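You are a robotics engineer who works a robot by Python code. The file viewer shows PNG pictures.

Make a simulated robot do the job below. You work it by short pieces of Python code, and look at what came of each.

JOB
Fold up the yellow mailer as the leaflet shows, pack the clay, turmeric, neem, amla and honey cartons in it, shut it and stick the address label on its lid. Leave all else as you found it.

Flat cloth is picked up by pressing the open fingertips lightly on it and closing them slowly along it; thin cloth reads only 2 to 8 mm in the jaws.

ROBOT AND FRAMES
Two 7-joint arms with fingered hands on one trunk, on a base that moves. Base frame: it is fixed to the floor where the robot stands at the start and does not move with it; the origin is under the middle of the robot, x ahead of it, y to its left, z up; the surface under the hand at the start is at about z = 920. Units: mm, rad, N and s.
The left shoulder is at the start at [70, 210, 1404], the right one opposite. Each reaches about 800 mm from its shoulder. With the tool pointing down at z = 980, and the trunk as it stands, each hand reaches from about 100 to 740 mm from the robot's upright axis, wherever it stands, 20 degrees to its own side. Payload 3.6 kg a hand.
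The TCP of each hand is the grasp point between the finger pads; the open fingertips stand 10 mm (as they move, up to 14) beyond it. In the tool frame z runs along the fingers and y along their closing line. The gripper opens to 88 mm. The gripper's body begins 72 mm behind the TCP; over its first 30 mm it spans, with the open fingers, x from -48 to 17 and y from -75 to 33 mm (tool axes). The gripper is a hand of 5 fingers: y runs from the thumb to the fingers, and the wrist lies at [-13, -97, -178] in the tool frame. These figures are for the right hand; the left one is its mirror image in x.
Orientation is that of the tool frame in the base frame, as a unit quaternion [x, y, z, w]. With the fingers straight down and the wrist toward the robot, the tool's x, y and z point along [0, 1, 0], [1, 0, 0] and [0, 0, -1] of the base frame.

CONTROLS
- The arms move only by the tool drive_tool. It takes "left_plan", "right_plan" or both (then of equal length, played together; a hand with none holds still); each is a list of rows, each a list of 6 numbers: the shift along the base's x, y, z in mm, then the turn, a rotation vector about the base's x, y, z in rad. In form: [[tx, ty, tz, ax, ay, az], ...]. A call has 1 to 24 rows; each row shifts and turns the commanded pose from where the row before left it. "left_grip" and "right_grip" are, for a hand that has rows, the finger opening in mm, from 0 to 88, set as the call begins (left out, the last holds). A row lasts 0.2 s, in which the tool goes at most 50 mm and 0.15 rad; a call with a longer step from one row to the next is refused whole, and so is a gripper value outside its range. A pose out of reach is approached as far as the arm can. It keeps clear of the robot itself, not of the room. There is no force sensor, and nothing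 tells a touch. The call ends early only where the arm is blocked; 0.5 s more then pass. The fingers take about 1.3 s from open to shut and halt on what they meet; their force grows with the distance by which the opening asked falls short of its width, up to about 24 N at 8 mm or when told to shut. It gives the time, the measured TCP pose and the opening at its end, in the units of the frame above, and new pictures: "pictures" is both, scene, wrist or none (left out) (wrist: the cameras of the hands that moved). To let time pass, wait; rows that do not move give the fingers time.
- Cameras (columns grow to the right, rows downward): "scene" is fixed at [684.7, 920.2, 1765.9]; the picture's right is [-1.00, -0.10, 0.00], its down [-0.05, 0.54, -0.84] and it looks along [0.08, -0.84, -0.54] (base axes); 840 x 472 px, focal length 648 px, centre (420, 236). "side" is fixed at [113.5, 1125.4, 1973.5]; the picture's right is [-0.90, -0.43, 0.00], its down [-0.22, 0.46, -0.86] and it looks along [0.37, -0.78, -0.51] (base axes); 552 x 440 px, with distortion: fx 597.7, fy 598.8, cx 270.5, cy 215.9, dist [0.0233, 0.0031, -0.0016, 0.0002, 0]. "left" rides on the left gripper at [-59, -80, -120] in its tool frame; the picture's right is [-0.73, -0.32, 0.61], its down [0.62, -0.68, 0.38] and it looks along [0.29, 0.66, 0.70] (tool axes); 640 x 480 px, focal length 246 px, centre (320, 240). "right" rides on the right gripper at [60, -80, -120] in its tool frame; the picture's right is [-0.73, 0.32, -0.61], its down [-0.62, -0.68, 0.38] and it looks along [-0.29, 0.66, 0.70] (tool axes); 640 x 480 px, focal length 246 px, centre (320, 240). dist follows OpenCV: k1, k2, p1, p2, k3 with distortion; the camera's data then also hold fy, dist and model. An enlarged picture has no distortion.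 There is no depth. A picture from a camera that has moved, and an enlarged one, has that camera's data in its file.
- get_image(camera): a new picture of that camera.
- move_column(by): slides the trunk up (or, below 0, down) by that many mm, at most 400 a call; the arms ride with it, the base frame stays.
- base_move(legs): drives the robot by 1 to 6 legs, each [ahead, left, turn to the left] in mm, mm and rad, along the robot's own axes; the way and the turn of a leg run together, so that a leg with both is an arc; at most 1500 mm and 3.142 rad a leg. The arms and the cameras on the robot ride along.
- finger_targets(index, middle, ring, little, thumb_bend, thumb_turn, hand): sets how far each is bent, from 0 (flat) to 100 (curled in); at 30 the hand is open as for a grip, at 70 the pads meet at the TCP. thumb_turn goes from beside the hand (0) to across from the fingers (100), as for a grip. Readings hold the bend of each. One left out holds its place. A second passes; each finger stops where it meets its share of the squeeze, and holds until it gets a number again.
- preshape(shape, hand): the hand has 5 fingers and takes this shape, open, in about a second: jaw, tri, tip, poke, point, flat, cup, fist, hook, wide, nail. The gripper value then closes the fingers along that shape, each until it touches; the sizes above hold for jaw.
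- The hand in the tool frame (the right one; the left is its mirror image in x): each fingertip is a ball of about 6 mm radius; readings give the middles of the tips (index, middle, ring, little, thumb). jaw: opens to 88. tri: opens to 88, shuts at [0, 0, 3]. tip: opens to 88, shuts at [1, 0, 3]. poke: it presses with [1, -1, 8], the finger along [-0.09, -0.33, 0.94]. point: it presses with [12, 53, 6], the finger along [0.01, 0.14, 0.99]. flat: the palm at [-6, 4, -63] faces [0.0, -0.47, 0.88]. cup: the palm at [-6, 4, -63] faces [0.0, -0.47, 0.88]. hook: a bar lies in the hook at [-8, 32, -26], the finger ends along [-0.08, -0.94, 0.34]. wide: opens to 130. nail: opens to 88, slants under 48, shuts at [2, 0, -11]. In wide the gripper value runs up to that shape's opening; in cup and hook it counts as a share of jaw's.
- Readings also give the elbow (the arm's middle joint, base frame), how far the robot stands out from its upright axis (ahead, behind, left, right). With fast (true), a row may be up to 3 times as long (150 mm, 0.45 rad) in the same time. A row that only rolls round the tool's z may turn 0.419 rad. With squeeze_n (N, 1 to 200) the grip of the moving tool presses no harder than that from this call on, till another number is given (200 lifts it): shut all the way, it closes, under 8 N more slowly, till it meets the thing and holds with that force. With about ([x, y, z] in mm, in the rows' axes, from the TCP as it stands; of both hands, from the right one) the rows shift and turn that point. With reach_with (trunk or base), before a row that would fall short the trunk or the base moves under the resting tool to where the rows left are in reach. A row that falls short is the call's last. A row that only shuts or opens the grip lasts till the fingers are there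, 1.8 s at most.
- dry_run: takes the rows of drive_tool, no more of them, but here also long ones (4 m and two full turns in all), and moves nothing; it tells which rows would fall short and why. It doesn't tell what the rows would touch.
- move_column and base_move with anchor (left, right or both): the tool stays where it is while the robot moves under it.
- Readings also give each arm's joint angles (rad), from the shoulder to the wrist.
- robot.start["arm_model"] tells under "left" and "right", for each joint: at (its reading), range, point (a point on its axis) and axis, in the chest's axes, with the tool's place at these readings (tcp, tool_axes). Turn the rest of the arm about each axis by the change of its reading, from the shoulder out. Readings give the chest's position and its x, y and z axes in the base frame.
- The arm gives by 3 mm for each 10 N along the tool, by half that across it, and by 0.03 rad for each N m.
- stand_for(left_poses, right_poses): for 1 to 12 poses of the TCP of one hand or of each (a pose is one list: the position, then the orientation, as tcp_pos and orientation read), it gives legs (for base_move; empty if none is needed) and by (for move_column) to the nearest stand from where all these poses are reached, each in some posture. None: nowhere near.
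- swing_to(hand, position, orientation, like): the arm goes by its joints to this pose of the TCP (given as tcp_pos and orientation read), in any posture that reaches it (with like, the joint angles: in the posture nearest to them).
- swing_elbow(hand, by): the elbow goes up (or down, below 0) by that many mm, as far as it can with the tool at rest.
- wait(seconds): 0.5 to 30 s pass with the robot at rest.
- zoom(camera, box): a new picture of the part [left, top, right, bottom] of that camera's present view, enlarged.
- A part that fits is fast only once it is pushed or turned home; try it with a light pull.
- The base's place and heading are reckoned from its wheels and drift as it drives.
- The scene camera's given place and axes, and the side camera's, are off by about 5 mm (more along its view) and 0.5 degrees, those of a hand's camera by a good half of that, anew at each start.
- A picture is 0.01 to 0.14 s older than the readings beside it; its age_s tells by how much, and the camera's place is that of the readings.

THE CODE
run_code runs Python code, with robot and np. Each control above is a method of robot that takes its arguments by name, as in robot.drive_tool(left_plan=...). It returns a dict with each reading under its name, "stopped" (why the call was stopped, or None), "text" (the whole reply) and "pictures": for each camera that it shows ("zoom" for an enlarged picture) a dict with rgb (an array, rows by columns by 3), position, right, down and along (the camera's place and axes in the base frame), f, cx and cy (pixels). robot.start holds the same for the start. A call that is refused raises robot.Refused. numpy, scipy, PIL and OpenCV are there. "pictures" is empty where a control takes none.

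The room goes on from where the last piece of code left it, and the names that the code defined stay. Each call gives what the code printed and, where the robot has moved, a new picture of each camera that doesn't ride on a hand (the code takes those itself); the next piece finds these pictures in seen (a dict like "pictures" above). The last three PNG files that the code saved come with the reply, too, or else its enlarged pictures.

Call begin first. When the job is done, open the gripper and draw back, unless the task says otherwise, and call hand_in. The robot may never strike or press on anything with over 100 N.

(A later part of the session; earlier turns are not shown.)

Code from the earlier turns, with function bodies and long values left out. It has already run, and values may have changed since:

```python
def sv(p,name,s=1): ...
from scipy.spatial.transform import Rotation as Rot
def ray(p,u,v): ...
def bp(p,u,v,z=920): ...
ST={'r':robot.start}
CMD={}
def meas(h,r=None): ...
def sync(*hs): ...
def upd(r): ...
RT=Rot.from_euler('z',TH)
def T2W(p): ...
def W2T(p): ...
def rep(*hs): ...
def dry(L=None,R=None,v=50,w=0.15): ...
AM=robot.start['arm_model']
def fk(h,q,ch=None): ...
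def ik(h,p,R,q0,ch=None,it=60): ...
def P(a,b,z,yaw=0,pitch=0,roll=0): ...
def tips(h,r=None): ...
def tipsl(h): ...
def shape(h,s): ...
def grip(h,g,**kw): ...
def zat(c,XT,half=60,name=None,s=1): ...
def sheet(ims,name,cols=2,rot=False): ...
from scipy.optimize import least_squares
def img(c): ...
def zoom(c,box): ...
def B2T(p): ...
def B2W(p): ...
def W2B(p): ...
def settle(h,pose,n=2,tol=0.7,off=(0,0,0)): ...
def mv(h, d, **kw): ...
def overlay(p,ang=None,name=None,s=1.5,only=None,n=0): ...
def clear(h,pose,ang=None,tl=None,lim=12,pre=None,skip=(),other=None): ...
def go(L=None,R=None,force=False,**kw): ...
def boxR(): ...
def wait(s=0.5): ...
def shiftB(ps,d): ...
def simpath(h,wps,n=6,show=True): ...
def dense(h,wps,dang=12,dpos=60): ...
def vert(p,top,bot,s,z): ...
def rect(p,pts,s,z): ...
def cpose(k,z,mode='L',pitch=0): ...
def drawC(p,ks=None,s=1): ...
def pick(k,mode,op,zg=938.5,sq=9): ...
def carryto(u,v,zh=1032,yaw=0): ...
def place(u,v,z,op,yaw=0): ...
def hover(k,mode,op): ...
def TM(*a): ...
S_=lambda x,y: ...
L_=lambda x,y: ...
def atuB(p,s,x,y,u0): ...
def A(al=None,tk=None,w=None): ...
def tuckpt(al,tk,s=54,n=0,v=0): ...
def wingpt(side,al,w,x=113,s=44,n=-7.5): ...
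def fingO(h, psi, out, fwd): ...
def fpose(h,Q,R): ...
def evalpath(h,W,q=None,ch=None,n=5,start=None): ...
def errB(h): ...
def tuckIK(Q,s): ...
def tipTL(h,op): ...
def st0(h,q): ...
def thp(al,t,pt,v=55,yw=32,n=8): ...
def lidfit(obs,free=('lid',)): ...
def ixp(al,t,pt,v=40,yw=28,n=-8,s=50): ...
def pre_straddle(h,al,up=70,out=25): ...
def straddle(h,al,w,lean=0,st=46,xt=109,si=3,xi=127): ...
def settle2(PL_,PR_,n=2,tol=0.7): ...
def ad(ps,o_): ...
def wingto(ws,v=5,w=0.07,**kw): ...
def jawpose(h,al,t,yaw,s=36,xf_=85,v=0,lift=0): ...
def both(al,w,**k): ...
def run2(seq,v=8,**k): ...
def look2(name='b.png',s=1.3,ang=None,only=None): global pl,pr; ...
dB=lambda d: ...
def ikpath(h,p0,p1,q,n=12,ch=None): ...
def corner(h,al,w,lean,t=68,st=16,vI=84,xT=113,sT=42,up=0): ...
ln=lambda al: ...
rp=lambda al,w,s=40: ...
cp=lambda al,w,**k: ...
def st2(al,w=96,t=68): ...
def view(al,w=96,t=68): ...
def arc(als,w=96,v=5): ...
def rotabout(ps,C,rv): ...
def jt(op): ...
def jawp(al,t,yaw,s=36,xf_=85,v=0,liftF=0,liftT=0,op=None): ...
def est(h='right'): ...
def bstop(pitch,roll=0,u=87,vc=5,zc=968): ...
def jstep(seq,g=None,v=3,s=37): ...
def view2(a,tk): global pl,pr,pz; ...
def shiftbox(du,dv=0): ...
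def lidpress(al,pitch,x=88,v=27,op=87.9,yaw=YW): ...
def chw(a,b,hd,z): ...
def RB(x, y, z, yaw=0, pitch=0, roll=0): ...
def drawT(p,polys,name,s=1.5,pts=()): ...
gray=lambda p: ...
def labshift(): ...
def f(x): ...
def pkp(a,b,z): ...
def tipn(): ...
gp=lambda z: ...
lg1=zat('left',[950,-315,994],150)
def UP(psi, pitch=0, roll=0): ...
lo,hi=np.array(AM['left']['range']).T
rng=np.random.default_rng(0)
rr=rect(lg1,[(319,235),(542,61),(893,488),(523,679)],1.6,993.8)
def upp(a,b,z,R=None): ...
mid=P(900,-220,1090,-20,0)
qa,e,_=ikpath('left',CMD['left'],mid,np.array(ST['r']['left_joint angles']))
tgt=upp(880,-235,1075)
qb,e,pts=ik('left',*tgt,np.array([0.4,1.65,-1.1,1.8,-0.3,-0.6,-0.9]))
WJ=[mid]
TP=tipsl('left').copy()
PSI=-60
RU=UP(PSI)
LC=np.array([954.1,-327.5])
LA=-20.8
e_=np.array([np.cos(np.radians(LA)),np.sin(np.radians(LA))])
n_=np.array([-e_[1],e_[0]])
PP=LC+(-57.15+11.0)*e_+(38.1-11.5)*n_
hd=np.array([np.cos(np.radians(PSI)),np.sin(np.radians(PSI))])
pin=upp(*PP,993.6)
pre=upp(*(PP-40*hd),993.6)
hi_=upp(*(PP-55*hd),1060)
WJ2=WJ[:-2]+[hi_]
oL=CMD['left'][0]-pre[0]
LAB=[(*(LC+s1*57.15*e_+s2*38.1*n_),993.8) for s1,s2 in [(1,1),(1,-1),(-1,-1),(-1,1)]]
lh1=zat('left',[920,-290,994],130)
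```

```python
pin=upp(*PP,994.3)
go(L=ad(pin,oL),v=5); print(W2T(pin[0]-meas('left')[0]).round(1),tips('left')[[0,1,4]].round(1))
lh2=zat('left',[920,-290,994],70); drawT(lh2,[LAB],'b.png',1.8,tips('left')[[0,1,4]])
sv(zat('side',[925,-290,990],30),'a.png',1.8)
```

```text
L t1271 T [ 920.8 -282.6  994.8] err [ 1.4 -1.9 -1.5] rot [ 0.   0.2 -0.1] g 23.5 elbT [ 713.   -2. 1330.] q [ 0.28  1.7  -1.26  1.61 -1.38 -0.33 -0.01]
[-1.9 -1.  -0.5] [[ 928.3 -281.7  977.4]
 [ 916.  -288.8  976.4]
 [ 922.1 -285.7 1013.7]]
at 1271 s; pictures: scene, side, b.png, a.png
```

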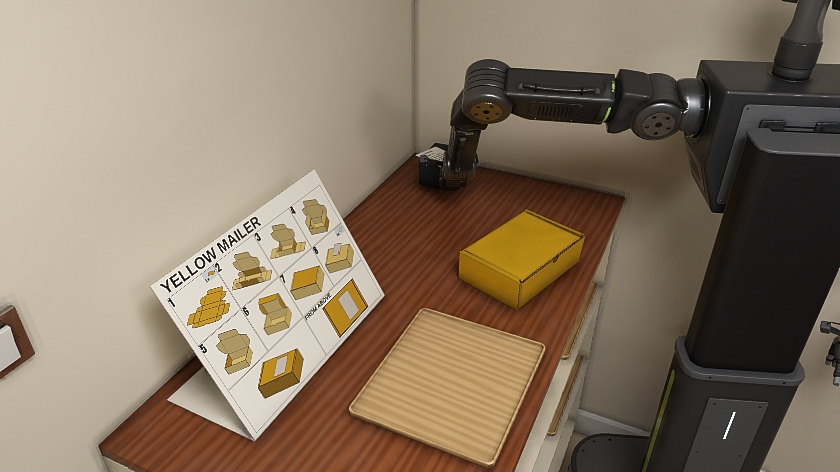

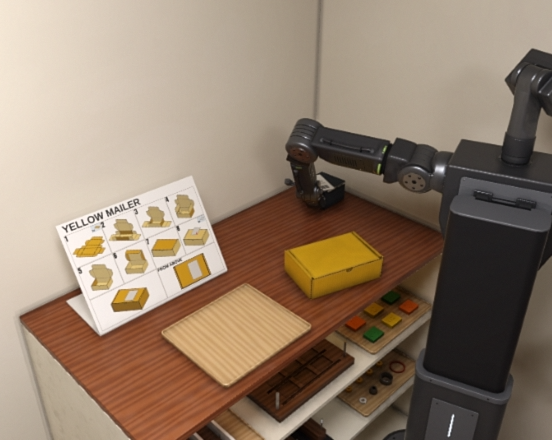

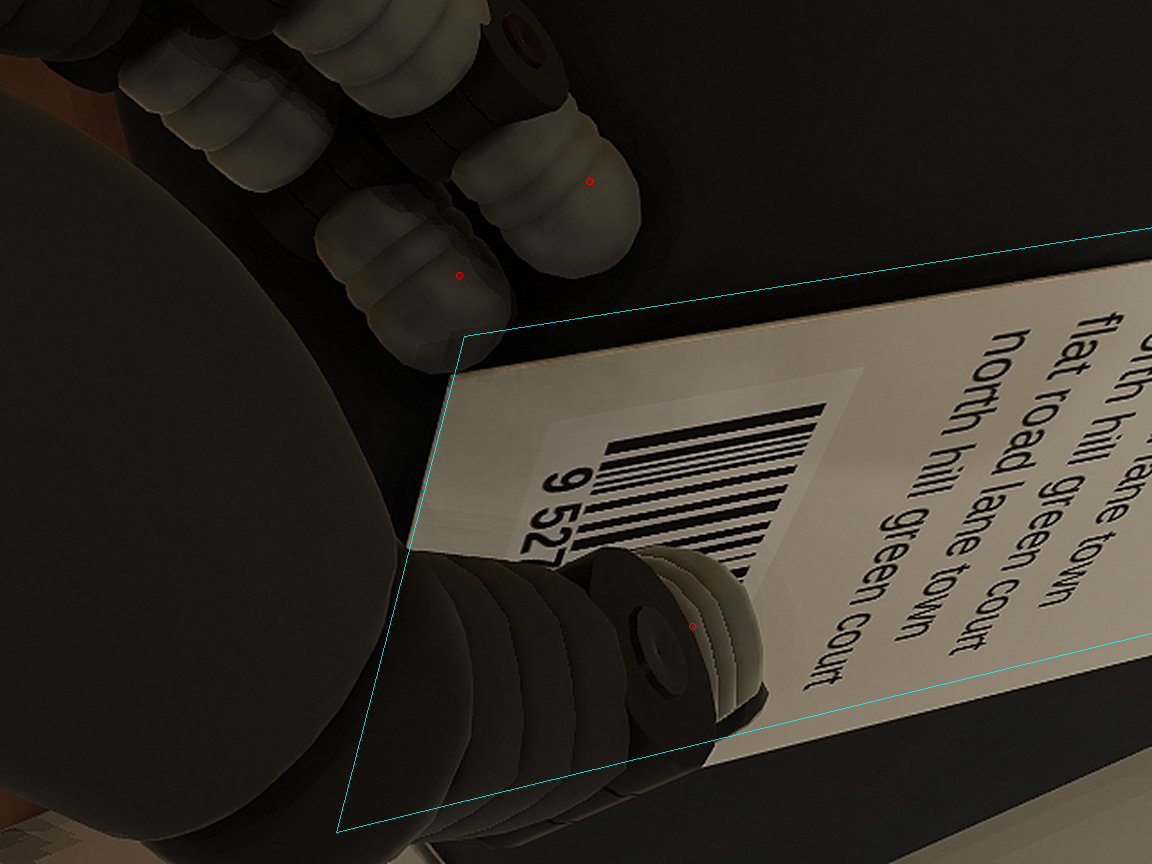

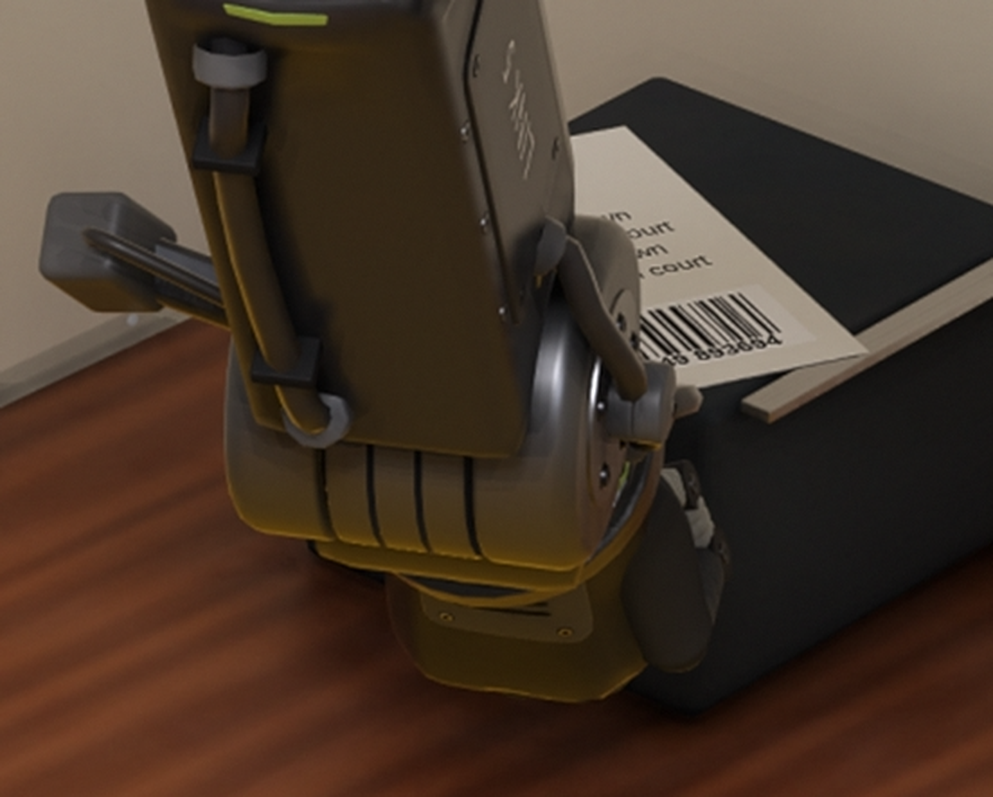

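```python
go(L=(CMD['left'][0]+T2W([-1.3,-2.2,-0.4]),CMD['left'][1]),v=2); print(tips('left')[[0,1,4]].round(1))
r=grip('left',0,squeeze_n=12); wait(0.8); print(ST['r']['left_grip_width'],tipsl('left').round(1).tolist(),ST['r']['left_bend']); rep('left')
lh3=zat('left',[945,-320,994],110); drawT(lh3,[LAB],'b.png',1.8,tips('left')[[0,1,4]])
sv(zat('side',[945,-320,990],30),'a.png',1.8)
```

```text
L t1272 T [ 919.4 -283.4  994.8] err [ 1.3 -0.5 -1.1] rot [ 0.2  0.2 -0.1] g 23.2 elbT [ 713.   -2. 1330.] q [ 0.29  1.7  -1.26  1.61 -1.36 -0.32 -0.04]
[[ 926.8 -282.4  977.4]
 [ 915.  -289.6  977.6]
 [ 920.6 -286.5 1013.7]]
0.1 [[-5.5, 2.7, 3.9], [8.7, 4.3, 2.7], [20.8, -6.2, -52.4], [29.9, -7.1, -57.0], [0.8, -4.6, 2.2]] [70.0, 71.0, 99.0, 100.0, 70.0, 100.0]
L t1275 T [ 920.1 -284.5  995.1] err [ 2.  -1.6 -0.8] rot [-0.   0.3 -0. ] g 0.1 elbT [ 713.   -2. 1330.] q [ 0.29  1.7  -1.26  1.61 -1.36 -0.32 -0.03]
at 1275 s; pictures: scene, side, b.png, a.png
```

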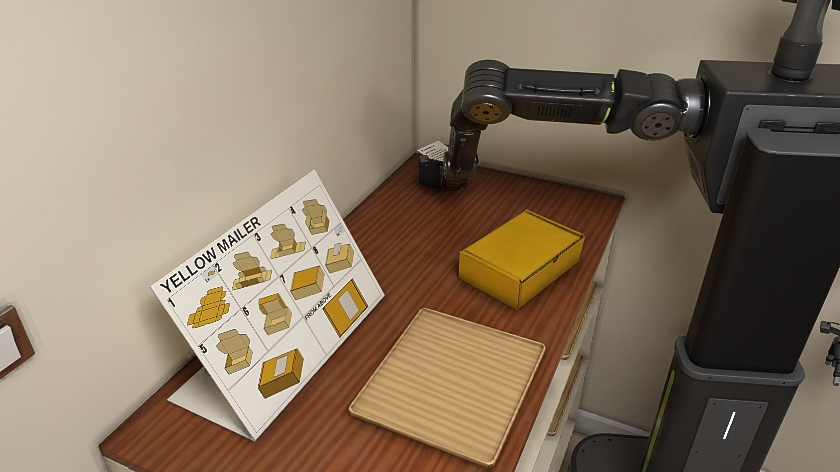

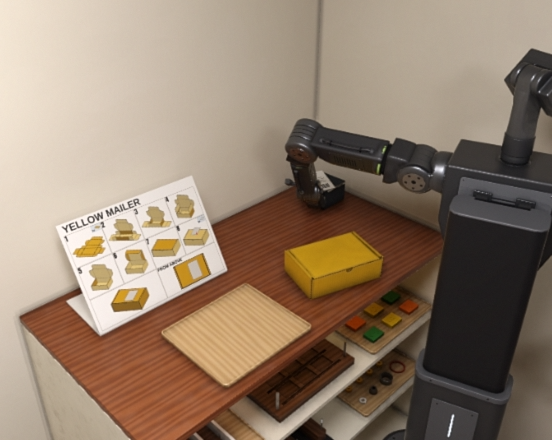

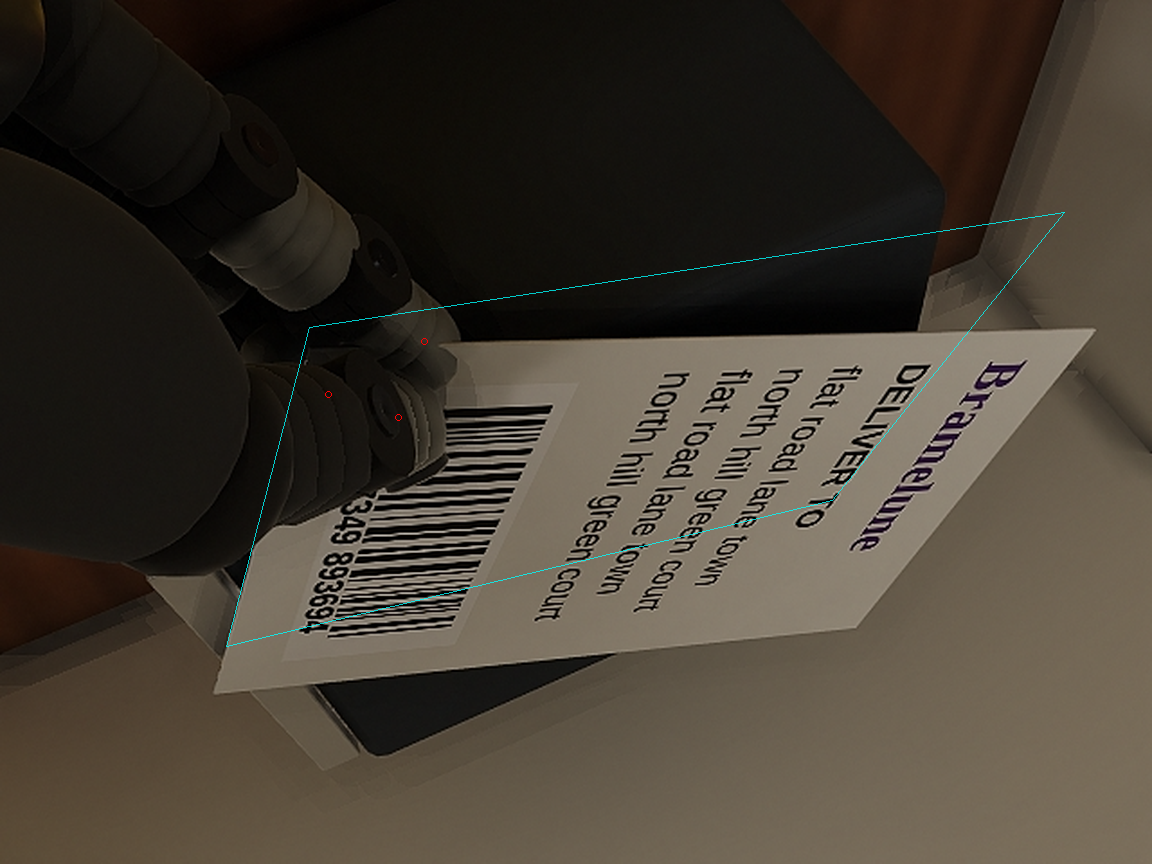

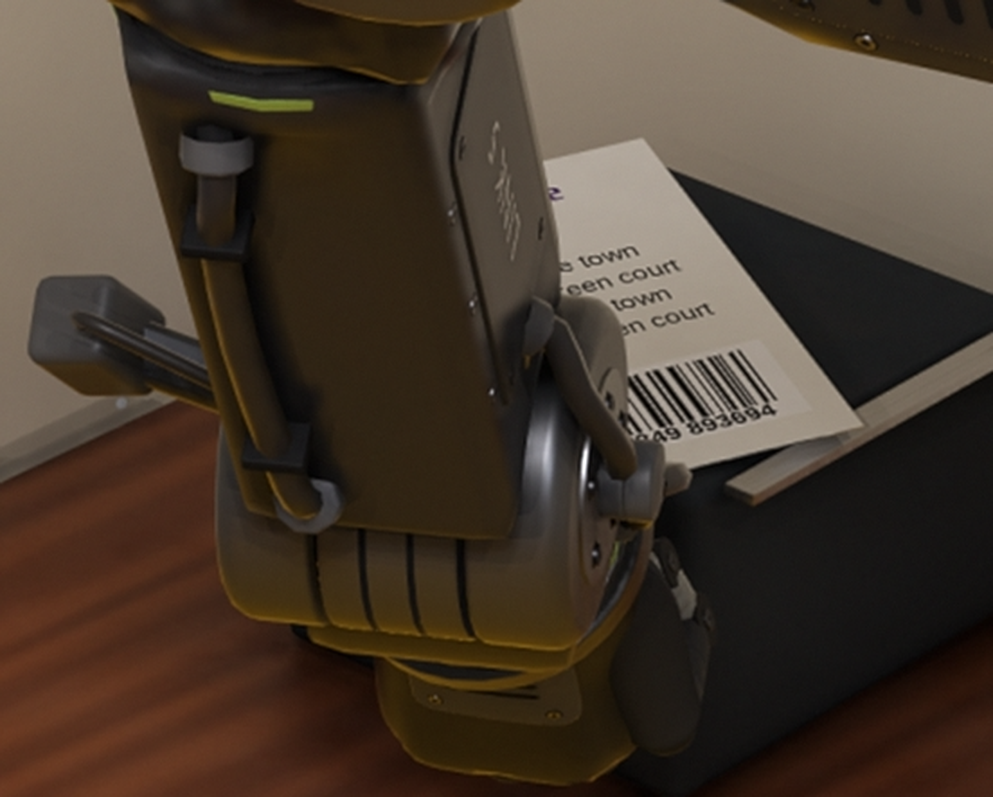

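```python
mv('left',[0,0,30],v=5)
BX=[330,170,560,342]
def lz(): return zoom('left',BX)
za=lz(); wait(5); zb=lz(); print(np.abs(gray(za)-gray(zb)).mean(),tipsl('left')[[0,1,4]].round(1).tolist())
sheet([za,zb],'a.png'); sv(zb,'b.png',1.8)
```

```text
L t1276 T [ 918.8 -285.4 1025.8] err [ 0.7 -2.5 -0.1] rot [ 0.   0.2 -0.1] g 0.1 elbT [ 709.    6. 1354.] q [ 0.3   1.78 -1.24  1.68 -1.34 -0.3  -0.03]
9.124733 [[-8.5, 0.8, 2.8], [6.7, 6.8, 3.6], [-0.1, -4.6, 2.1]]
at 1281 s; pictures: scene, side, a.png, b.png
```

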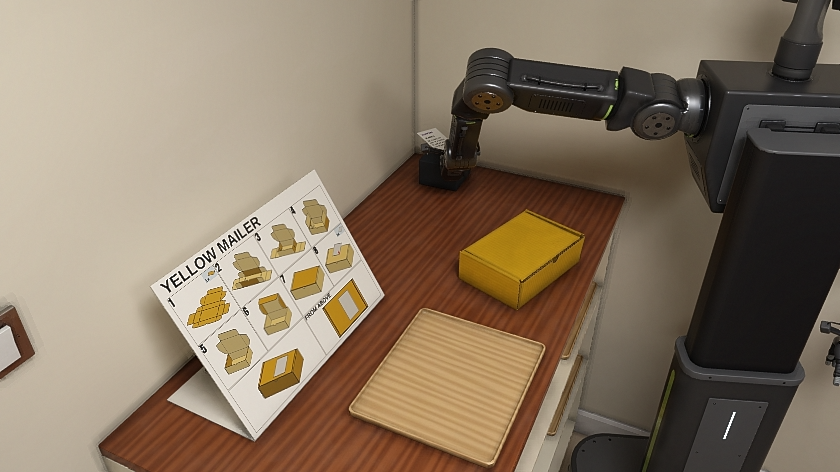

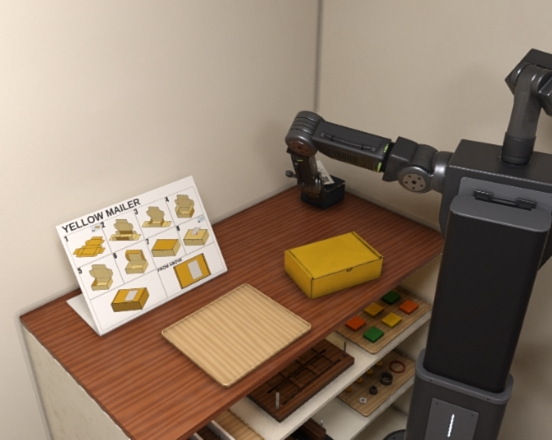

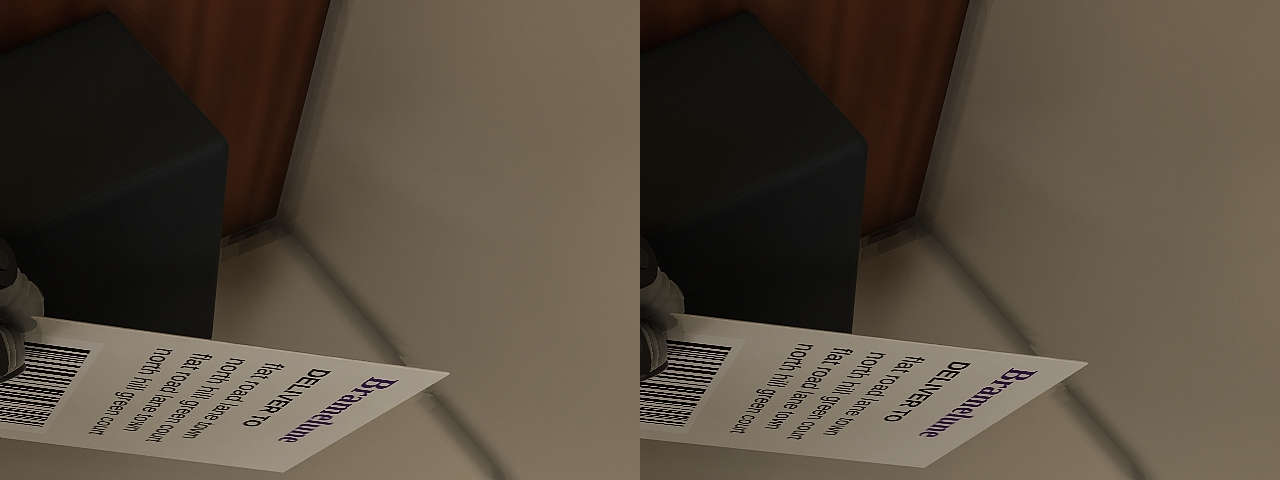

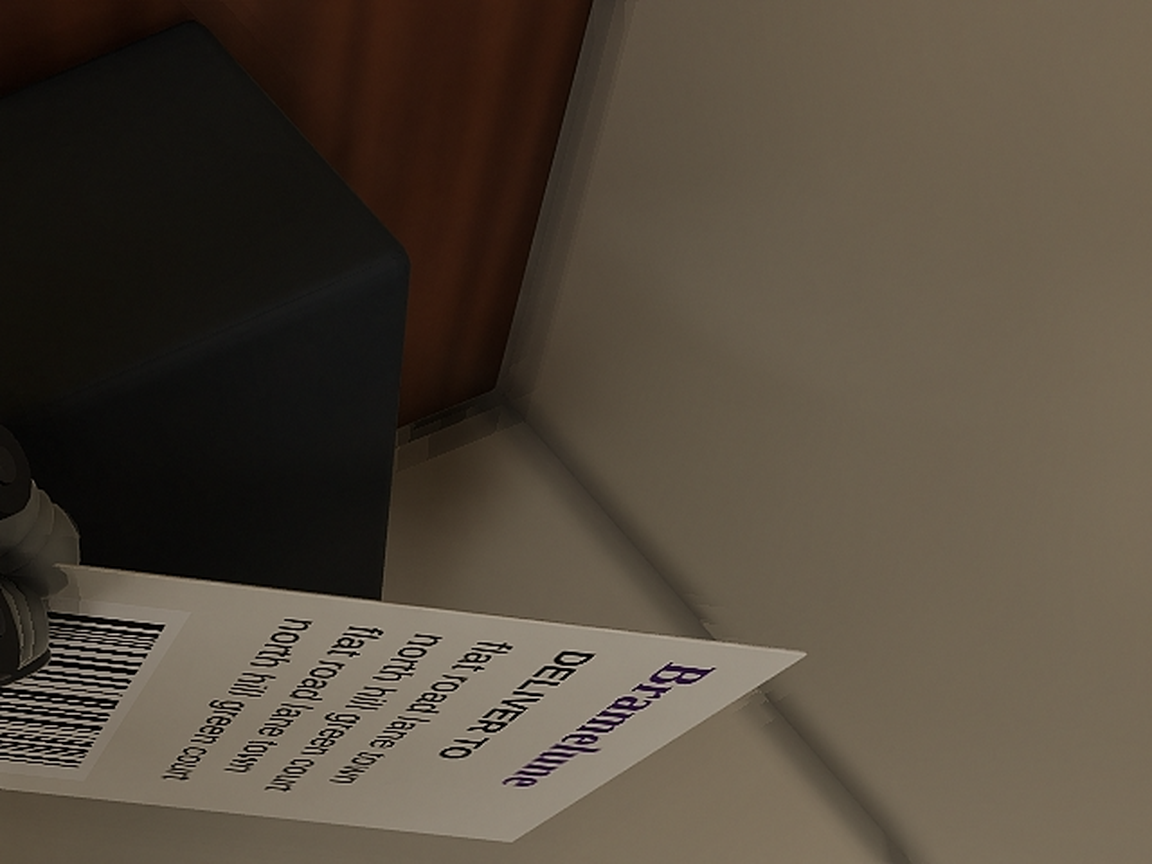

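```python
BX=[270,215,530,410]
za=lz(); wait(3); zb=lz(); print(tipsl('left')[[0,1,4]].round(1).tolist(),ST['r']['left_bend'])
sv(zb,'b.png',2.0); sheet([za,zb],'c.png')
sv(zat('scene',[960,-320,1040],40),'a.png',1.5)
def labuv(p,s,x,y): d=W2T(bp(p,x/s,y/s,993.8))[:2]-LC; return np.array([d@e_,d@n_]).round(1)
print([labuv(lg1,1.6,*q) for q in [(487,478),(697,354),(762,443),(531,571),(468,479),(716,332),(812,459),(532,612)]])
```

```text
[[-9.4, 0.6, 3.1], [5.7, 7.8, 4.2], [-1.2, -3.7, 2.5]] [71.0, 68.0, 100.0, 100.0, 70.0, 100.0]
[array([-22.1,  26. ]), array([-22.8, -25.4]), array([-41.9, -25.2]), array([-41.7,  26.5]), array([-20.3,  30.1]), array([-21.1, -30.9]), array([-47.8, -30.4]), array([-48.1,  30.2])]
at 1284 s; pictures: scene, side, b.png, c.png, a.png
```

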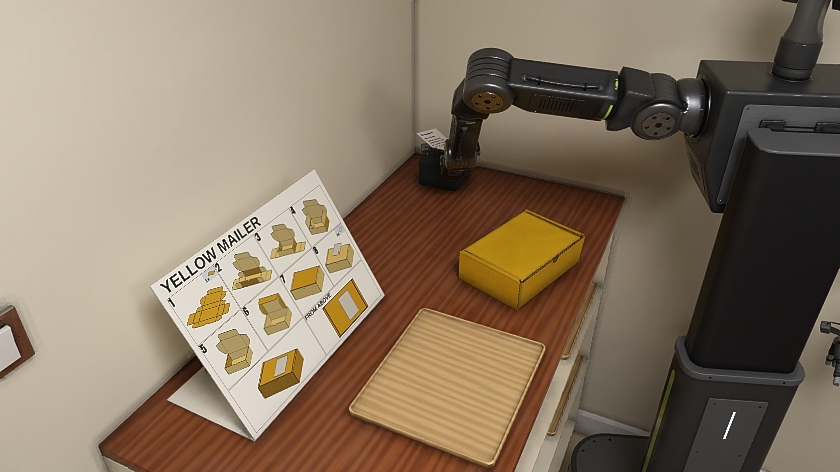

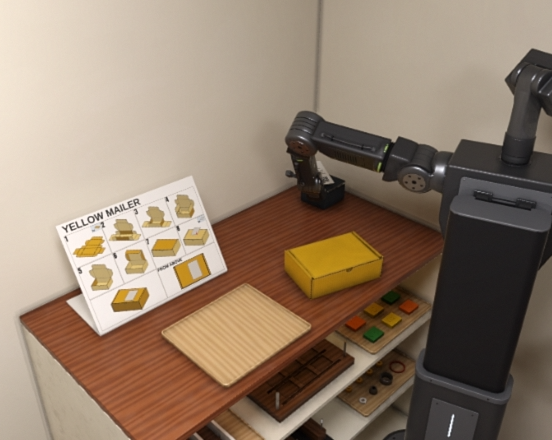

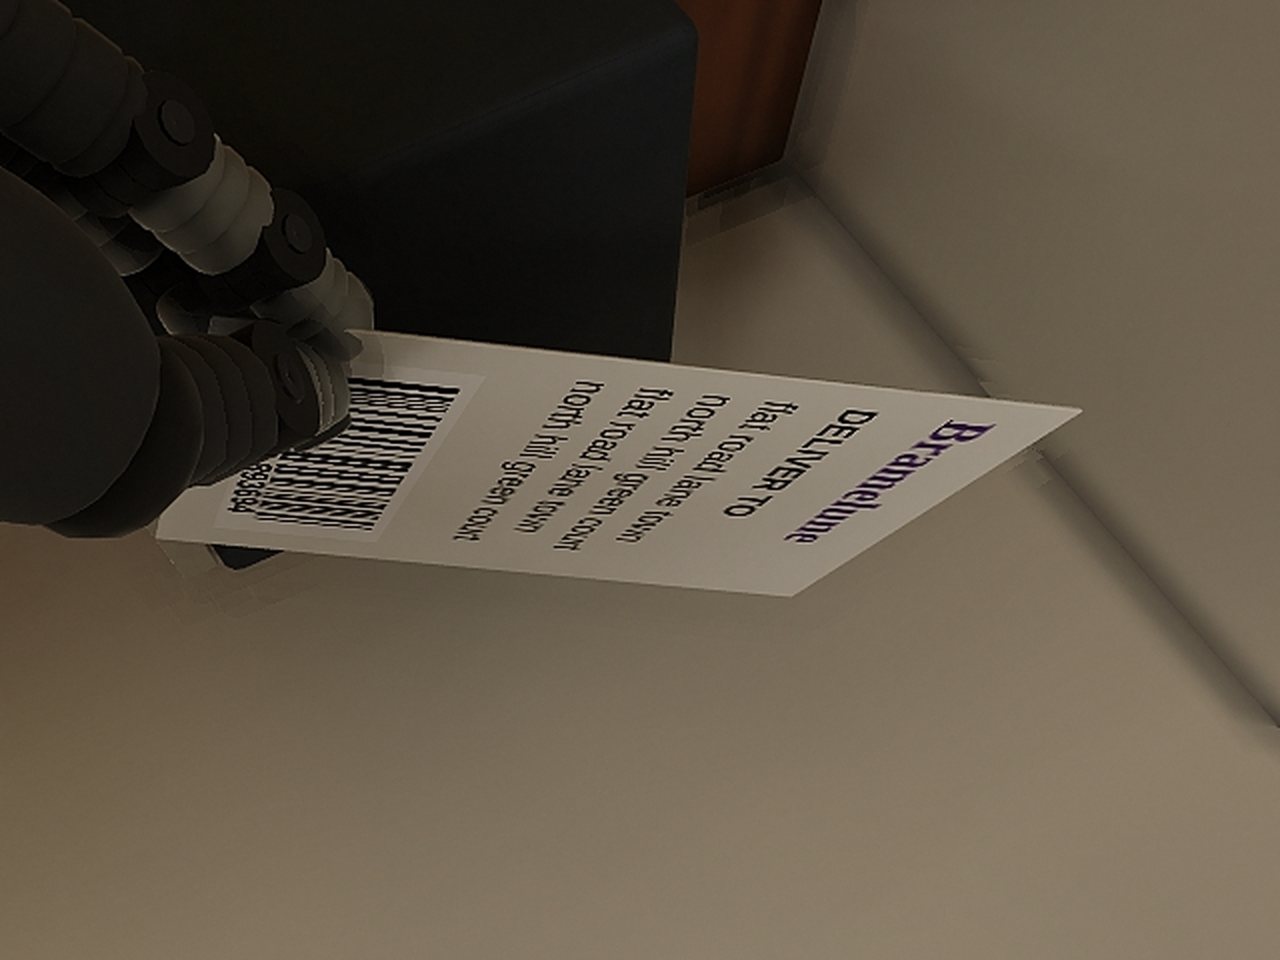

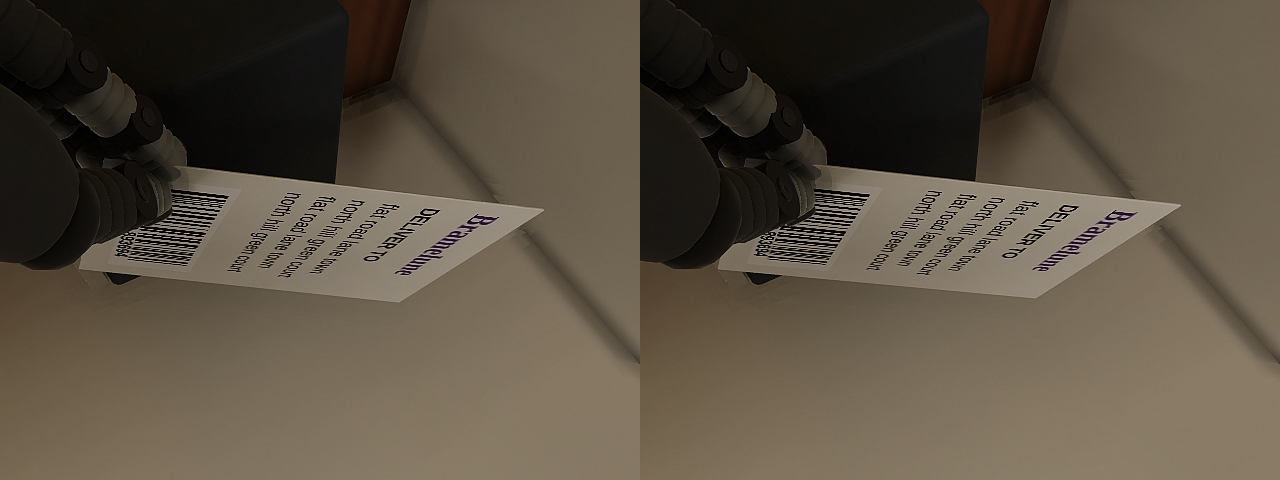

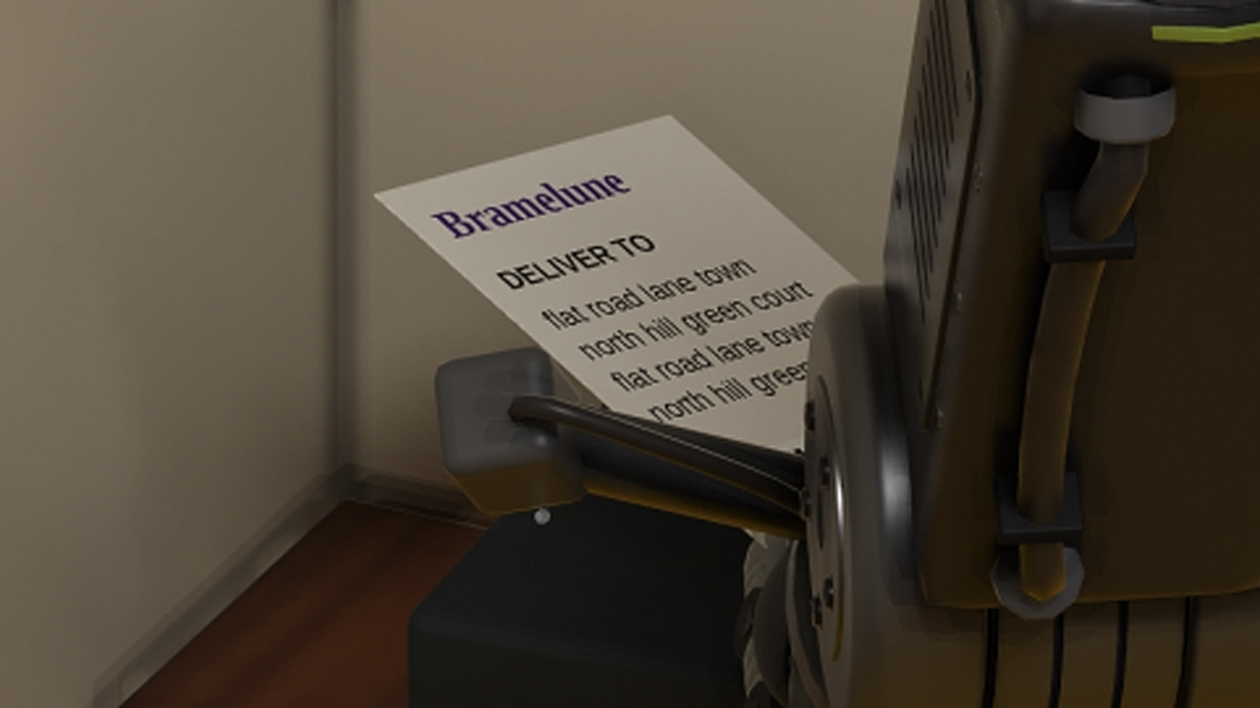

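```python
LP={'FL':(57.15,38.1),'FR':(57.15,-38.1),'NR':(-57.15,-38.1),'NL':(-57.15,38.1),'bFL':(-20.5,30.4),'bFR':(-20.9,-30.6),'cFL':(-22.3,25.8),'cFR':(-22.6,-25.5)}
def labfit(p,s,obs,x0=None,hand=None):
    hp=hand or meas('left')
    def rs(x):
        R=Rot.from_rotvec(x[3:]); r=[]
        for k,(px,py) in obs.items():
            o,d=ray(p,px/s,py/s); r+=list(np.cross(hp[0]+hp[1].apply(x[:3]+R.apply([*LP[k],0]))-o,d))
        return r
    if x0 is None:
        Rl=hp[1].inv()*RT*Rot.from_euler('zy',[0,-15],degrees=True)*Rot.from_euler('z',-20.8,degrees=True); x0=np.r_[[0,0,3]-Rl.apply([-46,26.6,0]),Rl.as_rotvec()]
    so=least_squares(rs,x0); x=so.x; R=Rot.from_rotvec(x[3:])
    print('res',np.linalg.norm(so.fun.reshape(-1,3),axis=1).round(1),'tips in label frame',R.inv().apply(tipsl('left')[[0,1,4]]-x[:3]).round(1).tolist(),'ypr',(RT.inv()*hp[1]*R).as_euler('ZYX',degrees=True).round(1))
    return x
XL=labfit(zb,2.0,{'FL':(1082,410),'FR':(792,596),'NR':(155,537),'bFL':(486,377),'bFR':(377,541),'cFL':(460,390),'cFR':(373,528)})
def lidz(u): return 994.0-(78-u)*np.tan(np.radians(1.3))
def placepose(th,h=0,du=0,dv=0,roll=0,yaw=0,X=None):
    X=XL if X is None else X; Rl=boxR()*Rot.from_euler('ZYX',[yaw,th,roll],degrees=True)
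    c=B2W([57.15+du,-19.5+dv,lidz(57)+0.3+h])-Rl.apply([57.15,0,0]); Rh=Rl*Rot.from_rotvec(X[3:]).inv()
    return (c-Rh.apply(X[:3]),Rh)
for th in (10,14,18,22):
    ps=placepose(th); print(th,W2B(ps[0]).round(0),'z axis',(boxR().inv()*ps[1]).apply([0,0,1]).round(2),clear('left',ps,lim=20))
ps=placepose(16); hv=placepose(16,h=40)
for a,b,hd,z in [(-137,151,-69.5,1316),(-60,130,-69.5,1316),(-40,160,-60,1316),(0,160,-50,1330),(20,160,-40,1357),(-40,130,-50,1357)]:
    ch=chw(a,b,hd,z); q=np.array(ST['r']['left_joint angles']); p0=fk('left',q,ch); last=(p0[0],Rot.from_matrix(p0[1]))
    print(a,b,hd,z,'hand after base move',W2T(p0[0]).round(0),end=' ')
    for ps_ in (hv,ps):
        q,e,pts=ikpath('left',last,ps_,q,12,ch); last=ps_
    print('e%.0f'%e,q.round(2),'elT',W2T(pts[3]).round(0),'wr',W2T(pts[5]).round(0))
```

```text
res [0.1 0.2 0.3 0.2 0.4 0.2 0.3] tips in label frame [[-40.6, 36.1, -2.7], [-51.7, 23.7, -4.5], [-44.6, 31.3, 4.2]] ypr [-18.9 -19.8   8.3]
10 [ -47.   12. 1014.] z axis [ 0.67 -0.69 -0.28] F:idx0=-1 lid:idx1=-2 tuck:idx1=-2
14 [ -45.   12. 1021.] z axis [ 0.65 -0.69 -0.32] F:idx0=9 lid:idx1=7 tuck:idx1=7
18 [ -43.   12. 1028.] z axis [ 0.62 -0.69 -0.37] F:idx1=18 lid:idx1=16 tuck:idx1=16
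22 [ -40.   12. 1035.] z axis [ 0.6  -0.69 -0.41] 
-137 151 -69.5 1316 hand after base move [ 581.  -17. 1025.] e0 [-0.66  2.01 -0.61  1.35 -2.43 -0.76  1.78] elT [ 384.  179. 1392.] wr [ 565.  122. 1170.]
-60 130 -69.5 1316 hand after base move [ 658.  -38. 1025.] e0 [-0.35  2.07 -0.9   1.75 -2.25 -0.6   1.48] elT [ 446.  183. 1430.] wr [ 565.  122. 1170.]
-40 160 -60 1316 hand after base move [ 696.  113. 1025.] e0 [-0.73  2.22 -0.38  1.78 -2.14 -0.48  1.48] elT [ 464.  215. 1428.] wr [ 565.  122. 1170.]
0 160 -50 1330 hand after base move [ 733.  242. 1039.] e0 [-1.08  1.96  0.39  1.83 -0.67  0.22 -0.22] elT [ 500.  330. 1365.] wr [ 565.  122. 1170.]
20 160 -40 1357 hand after base move [ 728.  368. 1066.] e14 [-1.13  2.53  0.18  1.78  1.21  0.3  -1.81] elT [ 504.  257. 1439.] wr [ 561.  127. 1183.]
-40 130 -50 1357 hand after base move [ 693.  212. 1066.] e0 [ 0.69  1.36 -1.15  1.64 -1.19  0.58 -0.06] elT [ 434.  353. 1294.] wr [ 565.  122. 1170.]
at 1284 s; pictures: none, as the robot has not moved
```

```python
hv=placepose(14,h=48); dW=T2W([262,-242,0])
go(L=dense('left',[(CMD['left'][0]+[0,0,25],CMD['left'][1]),(hv[0]+dW,hv[1])]),v=25,w=0.1)
h=ST['r']['robot x, y, heading'][2]; m=Rot.from_euler('z',-h).apply(-dW)
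r=upd(robot.base_move(legs=[[float(m[0]),float(m[1]),0]])); print(r['stopped'],r['robot x, y, heading']); sync(); rep('left')
m1=zoom('left',[230,120,620,412]); sv(m1,'b.png',2.0); hp1=meas('left'); m1f=img('left'); overlay(m1f,name='c.png',s=1.6,only=['lid','TL','TR','F'])
s1=zat('scene',B2T([0,0,1010]),75); sv(s1,'a.png',1.5); print(tipsl('left')[[0,1,4]].round(1).tolist())
```

```text
L t1287 T [ 844.4 -263.  1067.9] err [ 0.2 -3.1 -0.9] rot [0.  0.2 0.2] g 0.1 elbT [ 690.  -66. 1468.] q [-0.26  2.19 -0.99  1.82 -2.21 -0.64  1.47]
None [-12.7, 146.8, -1.569]
L t1290 T [ 578.9  -19.2 1068.3] err [0. 0. 0.] rot [0. 0. 0.] g 0.1 elbT [ 427.  178. 1467.] q [-0.26  2.19 -0.99  1.82 -2.22 -0.64  1.47]
[[-9.4, 0.6, 3.1], [5.7, 7.8, 4.2], [-1.2, -4.3, 2.5]]
at 1290 s; pictures: scene, side, b.png, c.png, a.png
```

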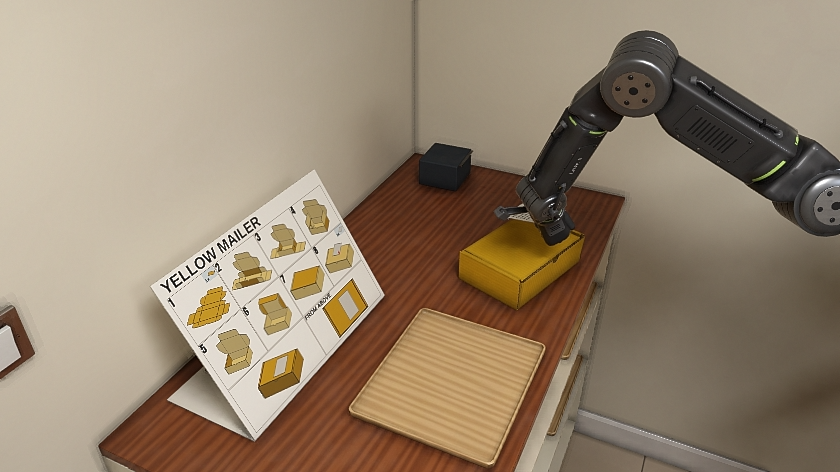

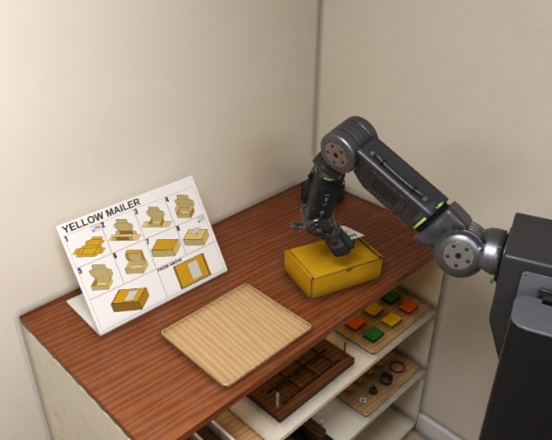

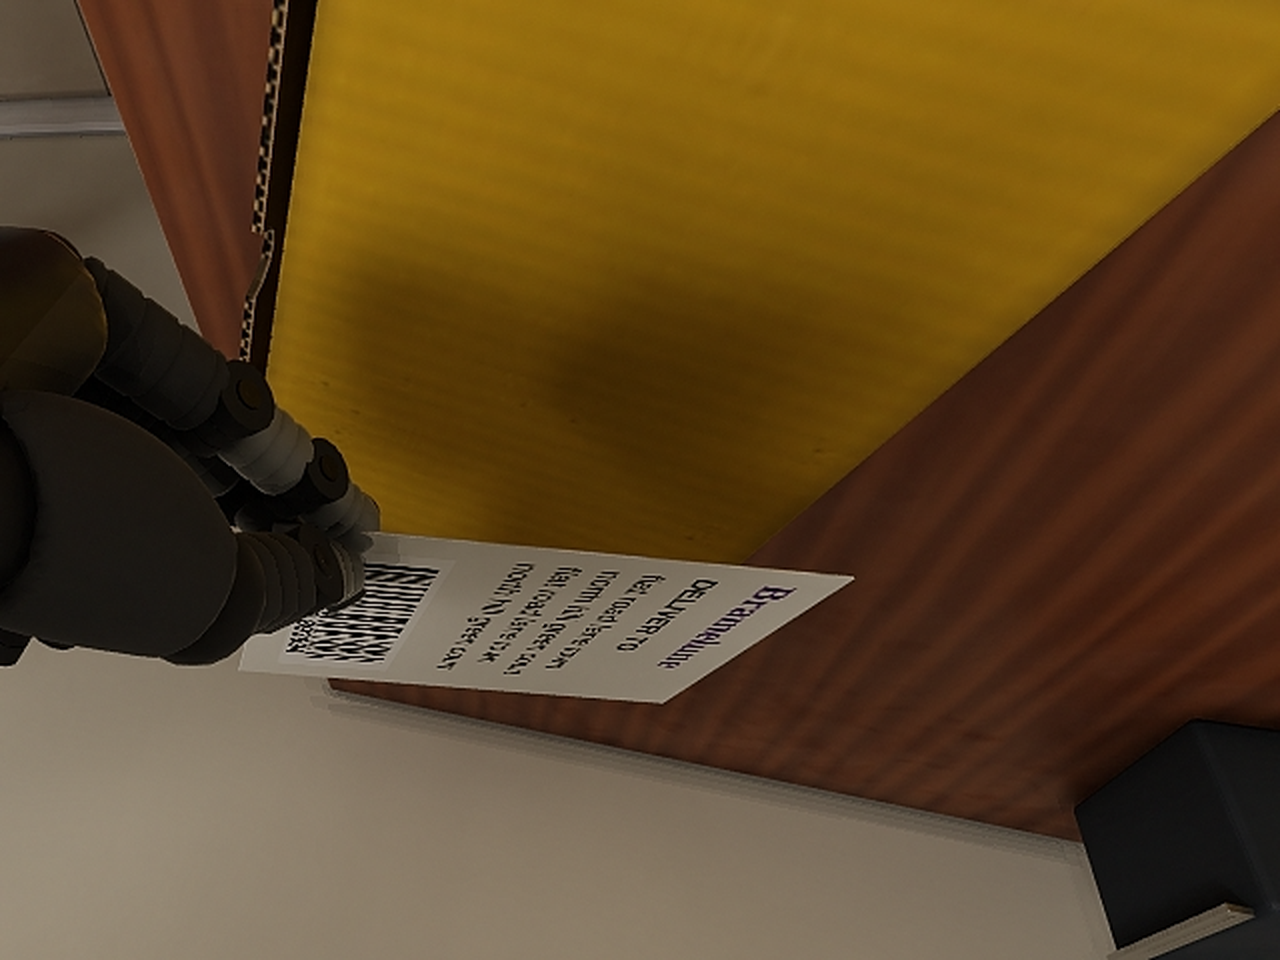

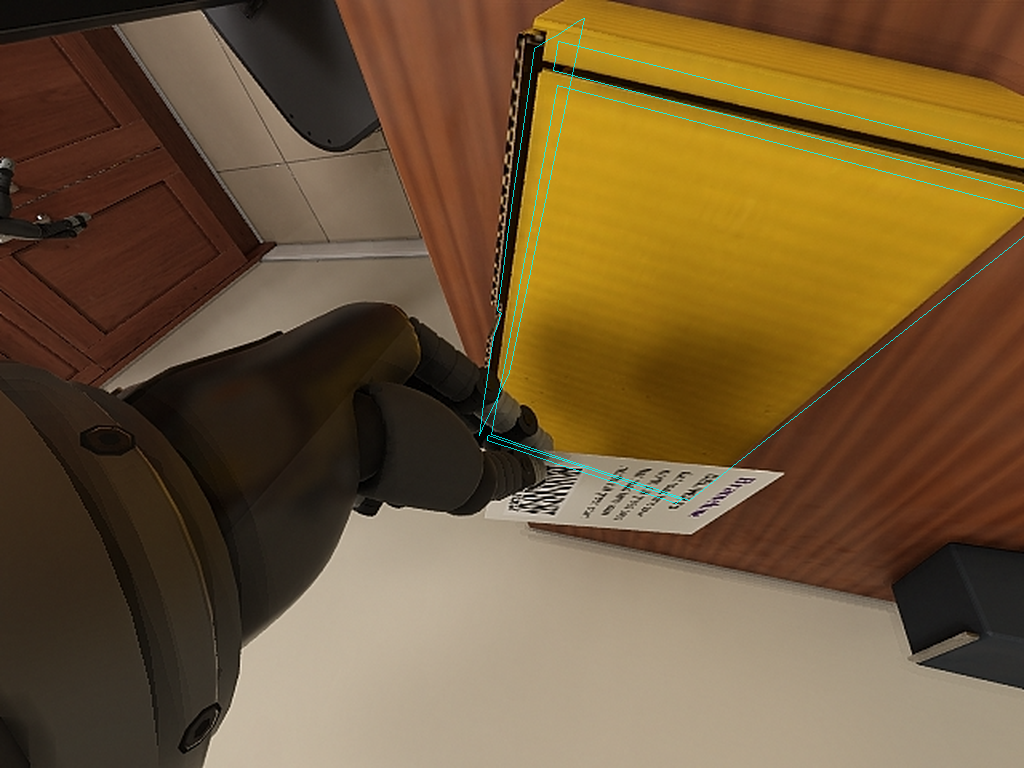

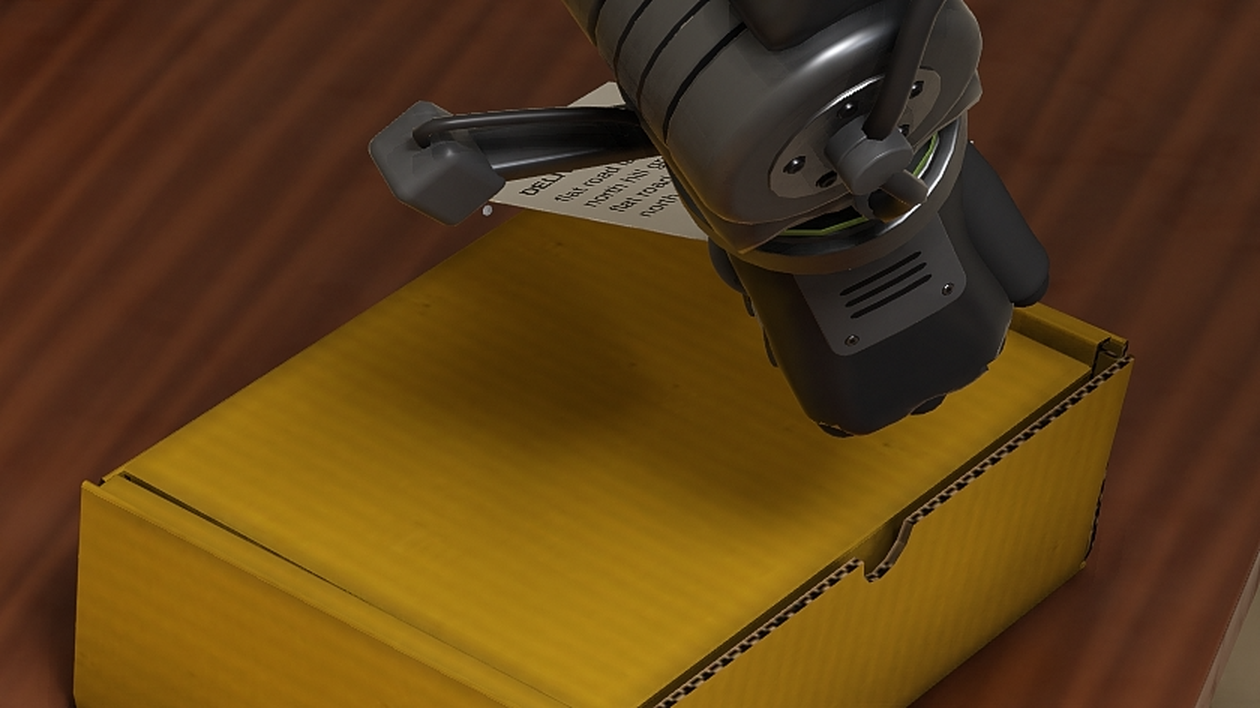

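```python
XL=labfit(m1,2.0,{'FL':(855,577),'FR':(663,703),'NR':(238,668),'bFL':(454,561),'bFR':(386,672),'cFL':(438,569),'cFR':(383,664)},x0=XL,hand=hp1)
m2=zoom('left',[310,0,640,248]); sv(m2,'b.png',2.0)
print('front',[W2B(bp(m1,x/2,y/2,990.5)).round(1)[:2].tolist() for x,y in [(319,0),(270,370)]],'rear',[W2B(bp(m1,x/2,y/2,993.5)).round(1)[:2].tolist() for x,y in [(1280,108),(747,563)]],'notch',[W2B(bp(m1,x/2,y/2,991.5)).round(1)[:2].tolist() for x,y in [(256,232),(249,298)]])
print([W2B(bp(m1f,x/1.6,y/1.6,991)).round(1)[:2].tolist() for x,y in [(541,69),(521,35)]])
```

```text
res [0.2 0.3 0.5 0.2 0.5 0.3 0.4] tips in label frame [[-41.5, 37.1, -3.2], [-52.7, 24.8, -5.1], [-45.4, 32.4, 4.2]] ypr [-18.4  14.4  -0. ]
front [[-77.3, 72.0], [-74.0, -37.3]] rear [[72.5, 97.2], [77.0, -52.2]] notch [[-83.4, 12.9], [-83.0, -10.0]]
[[-78.0, 111.0], [-85.7, 117.8]]
at 1290 s; pictures: b.png
```

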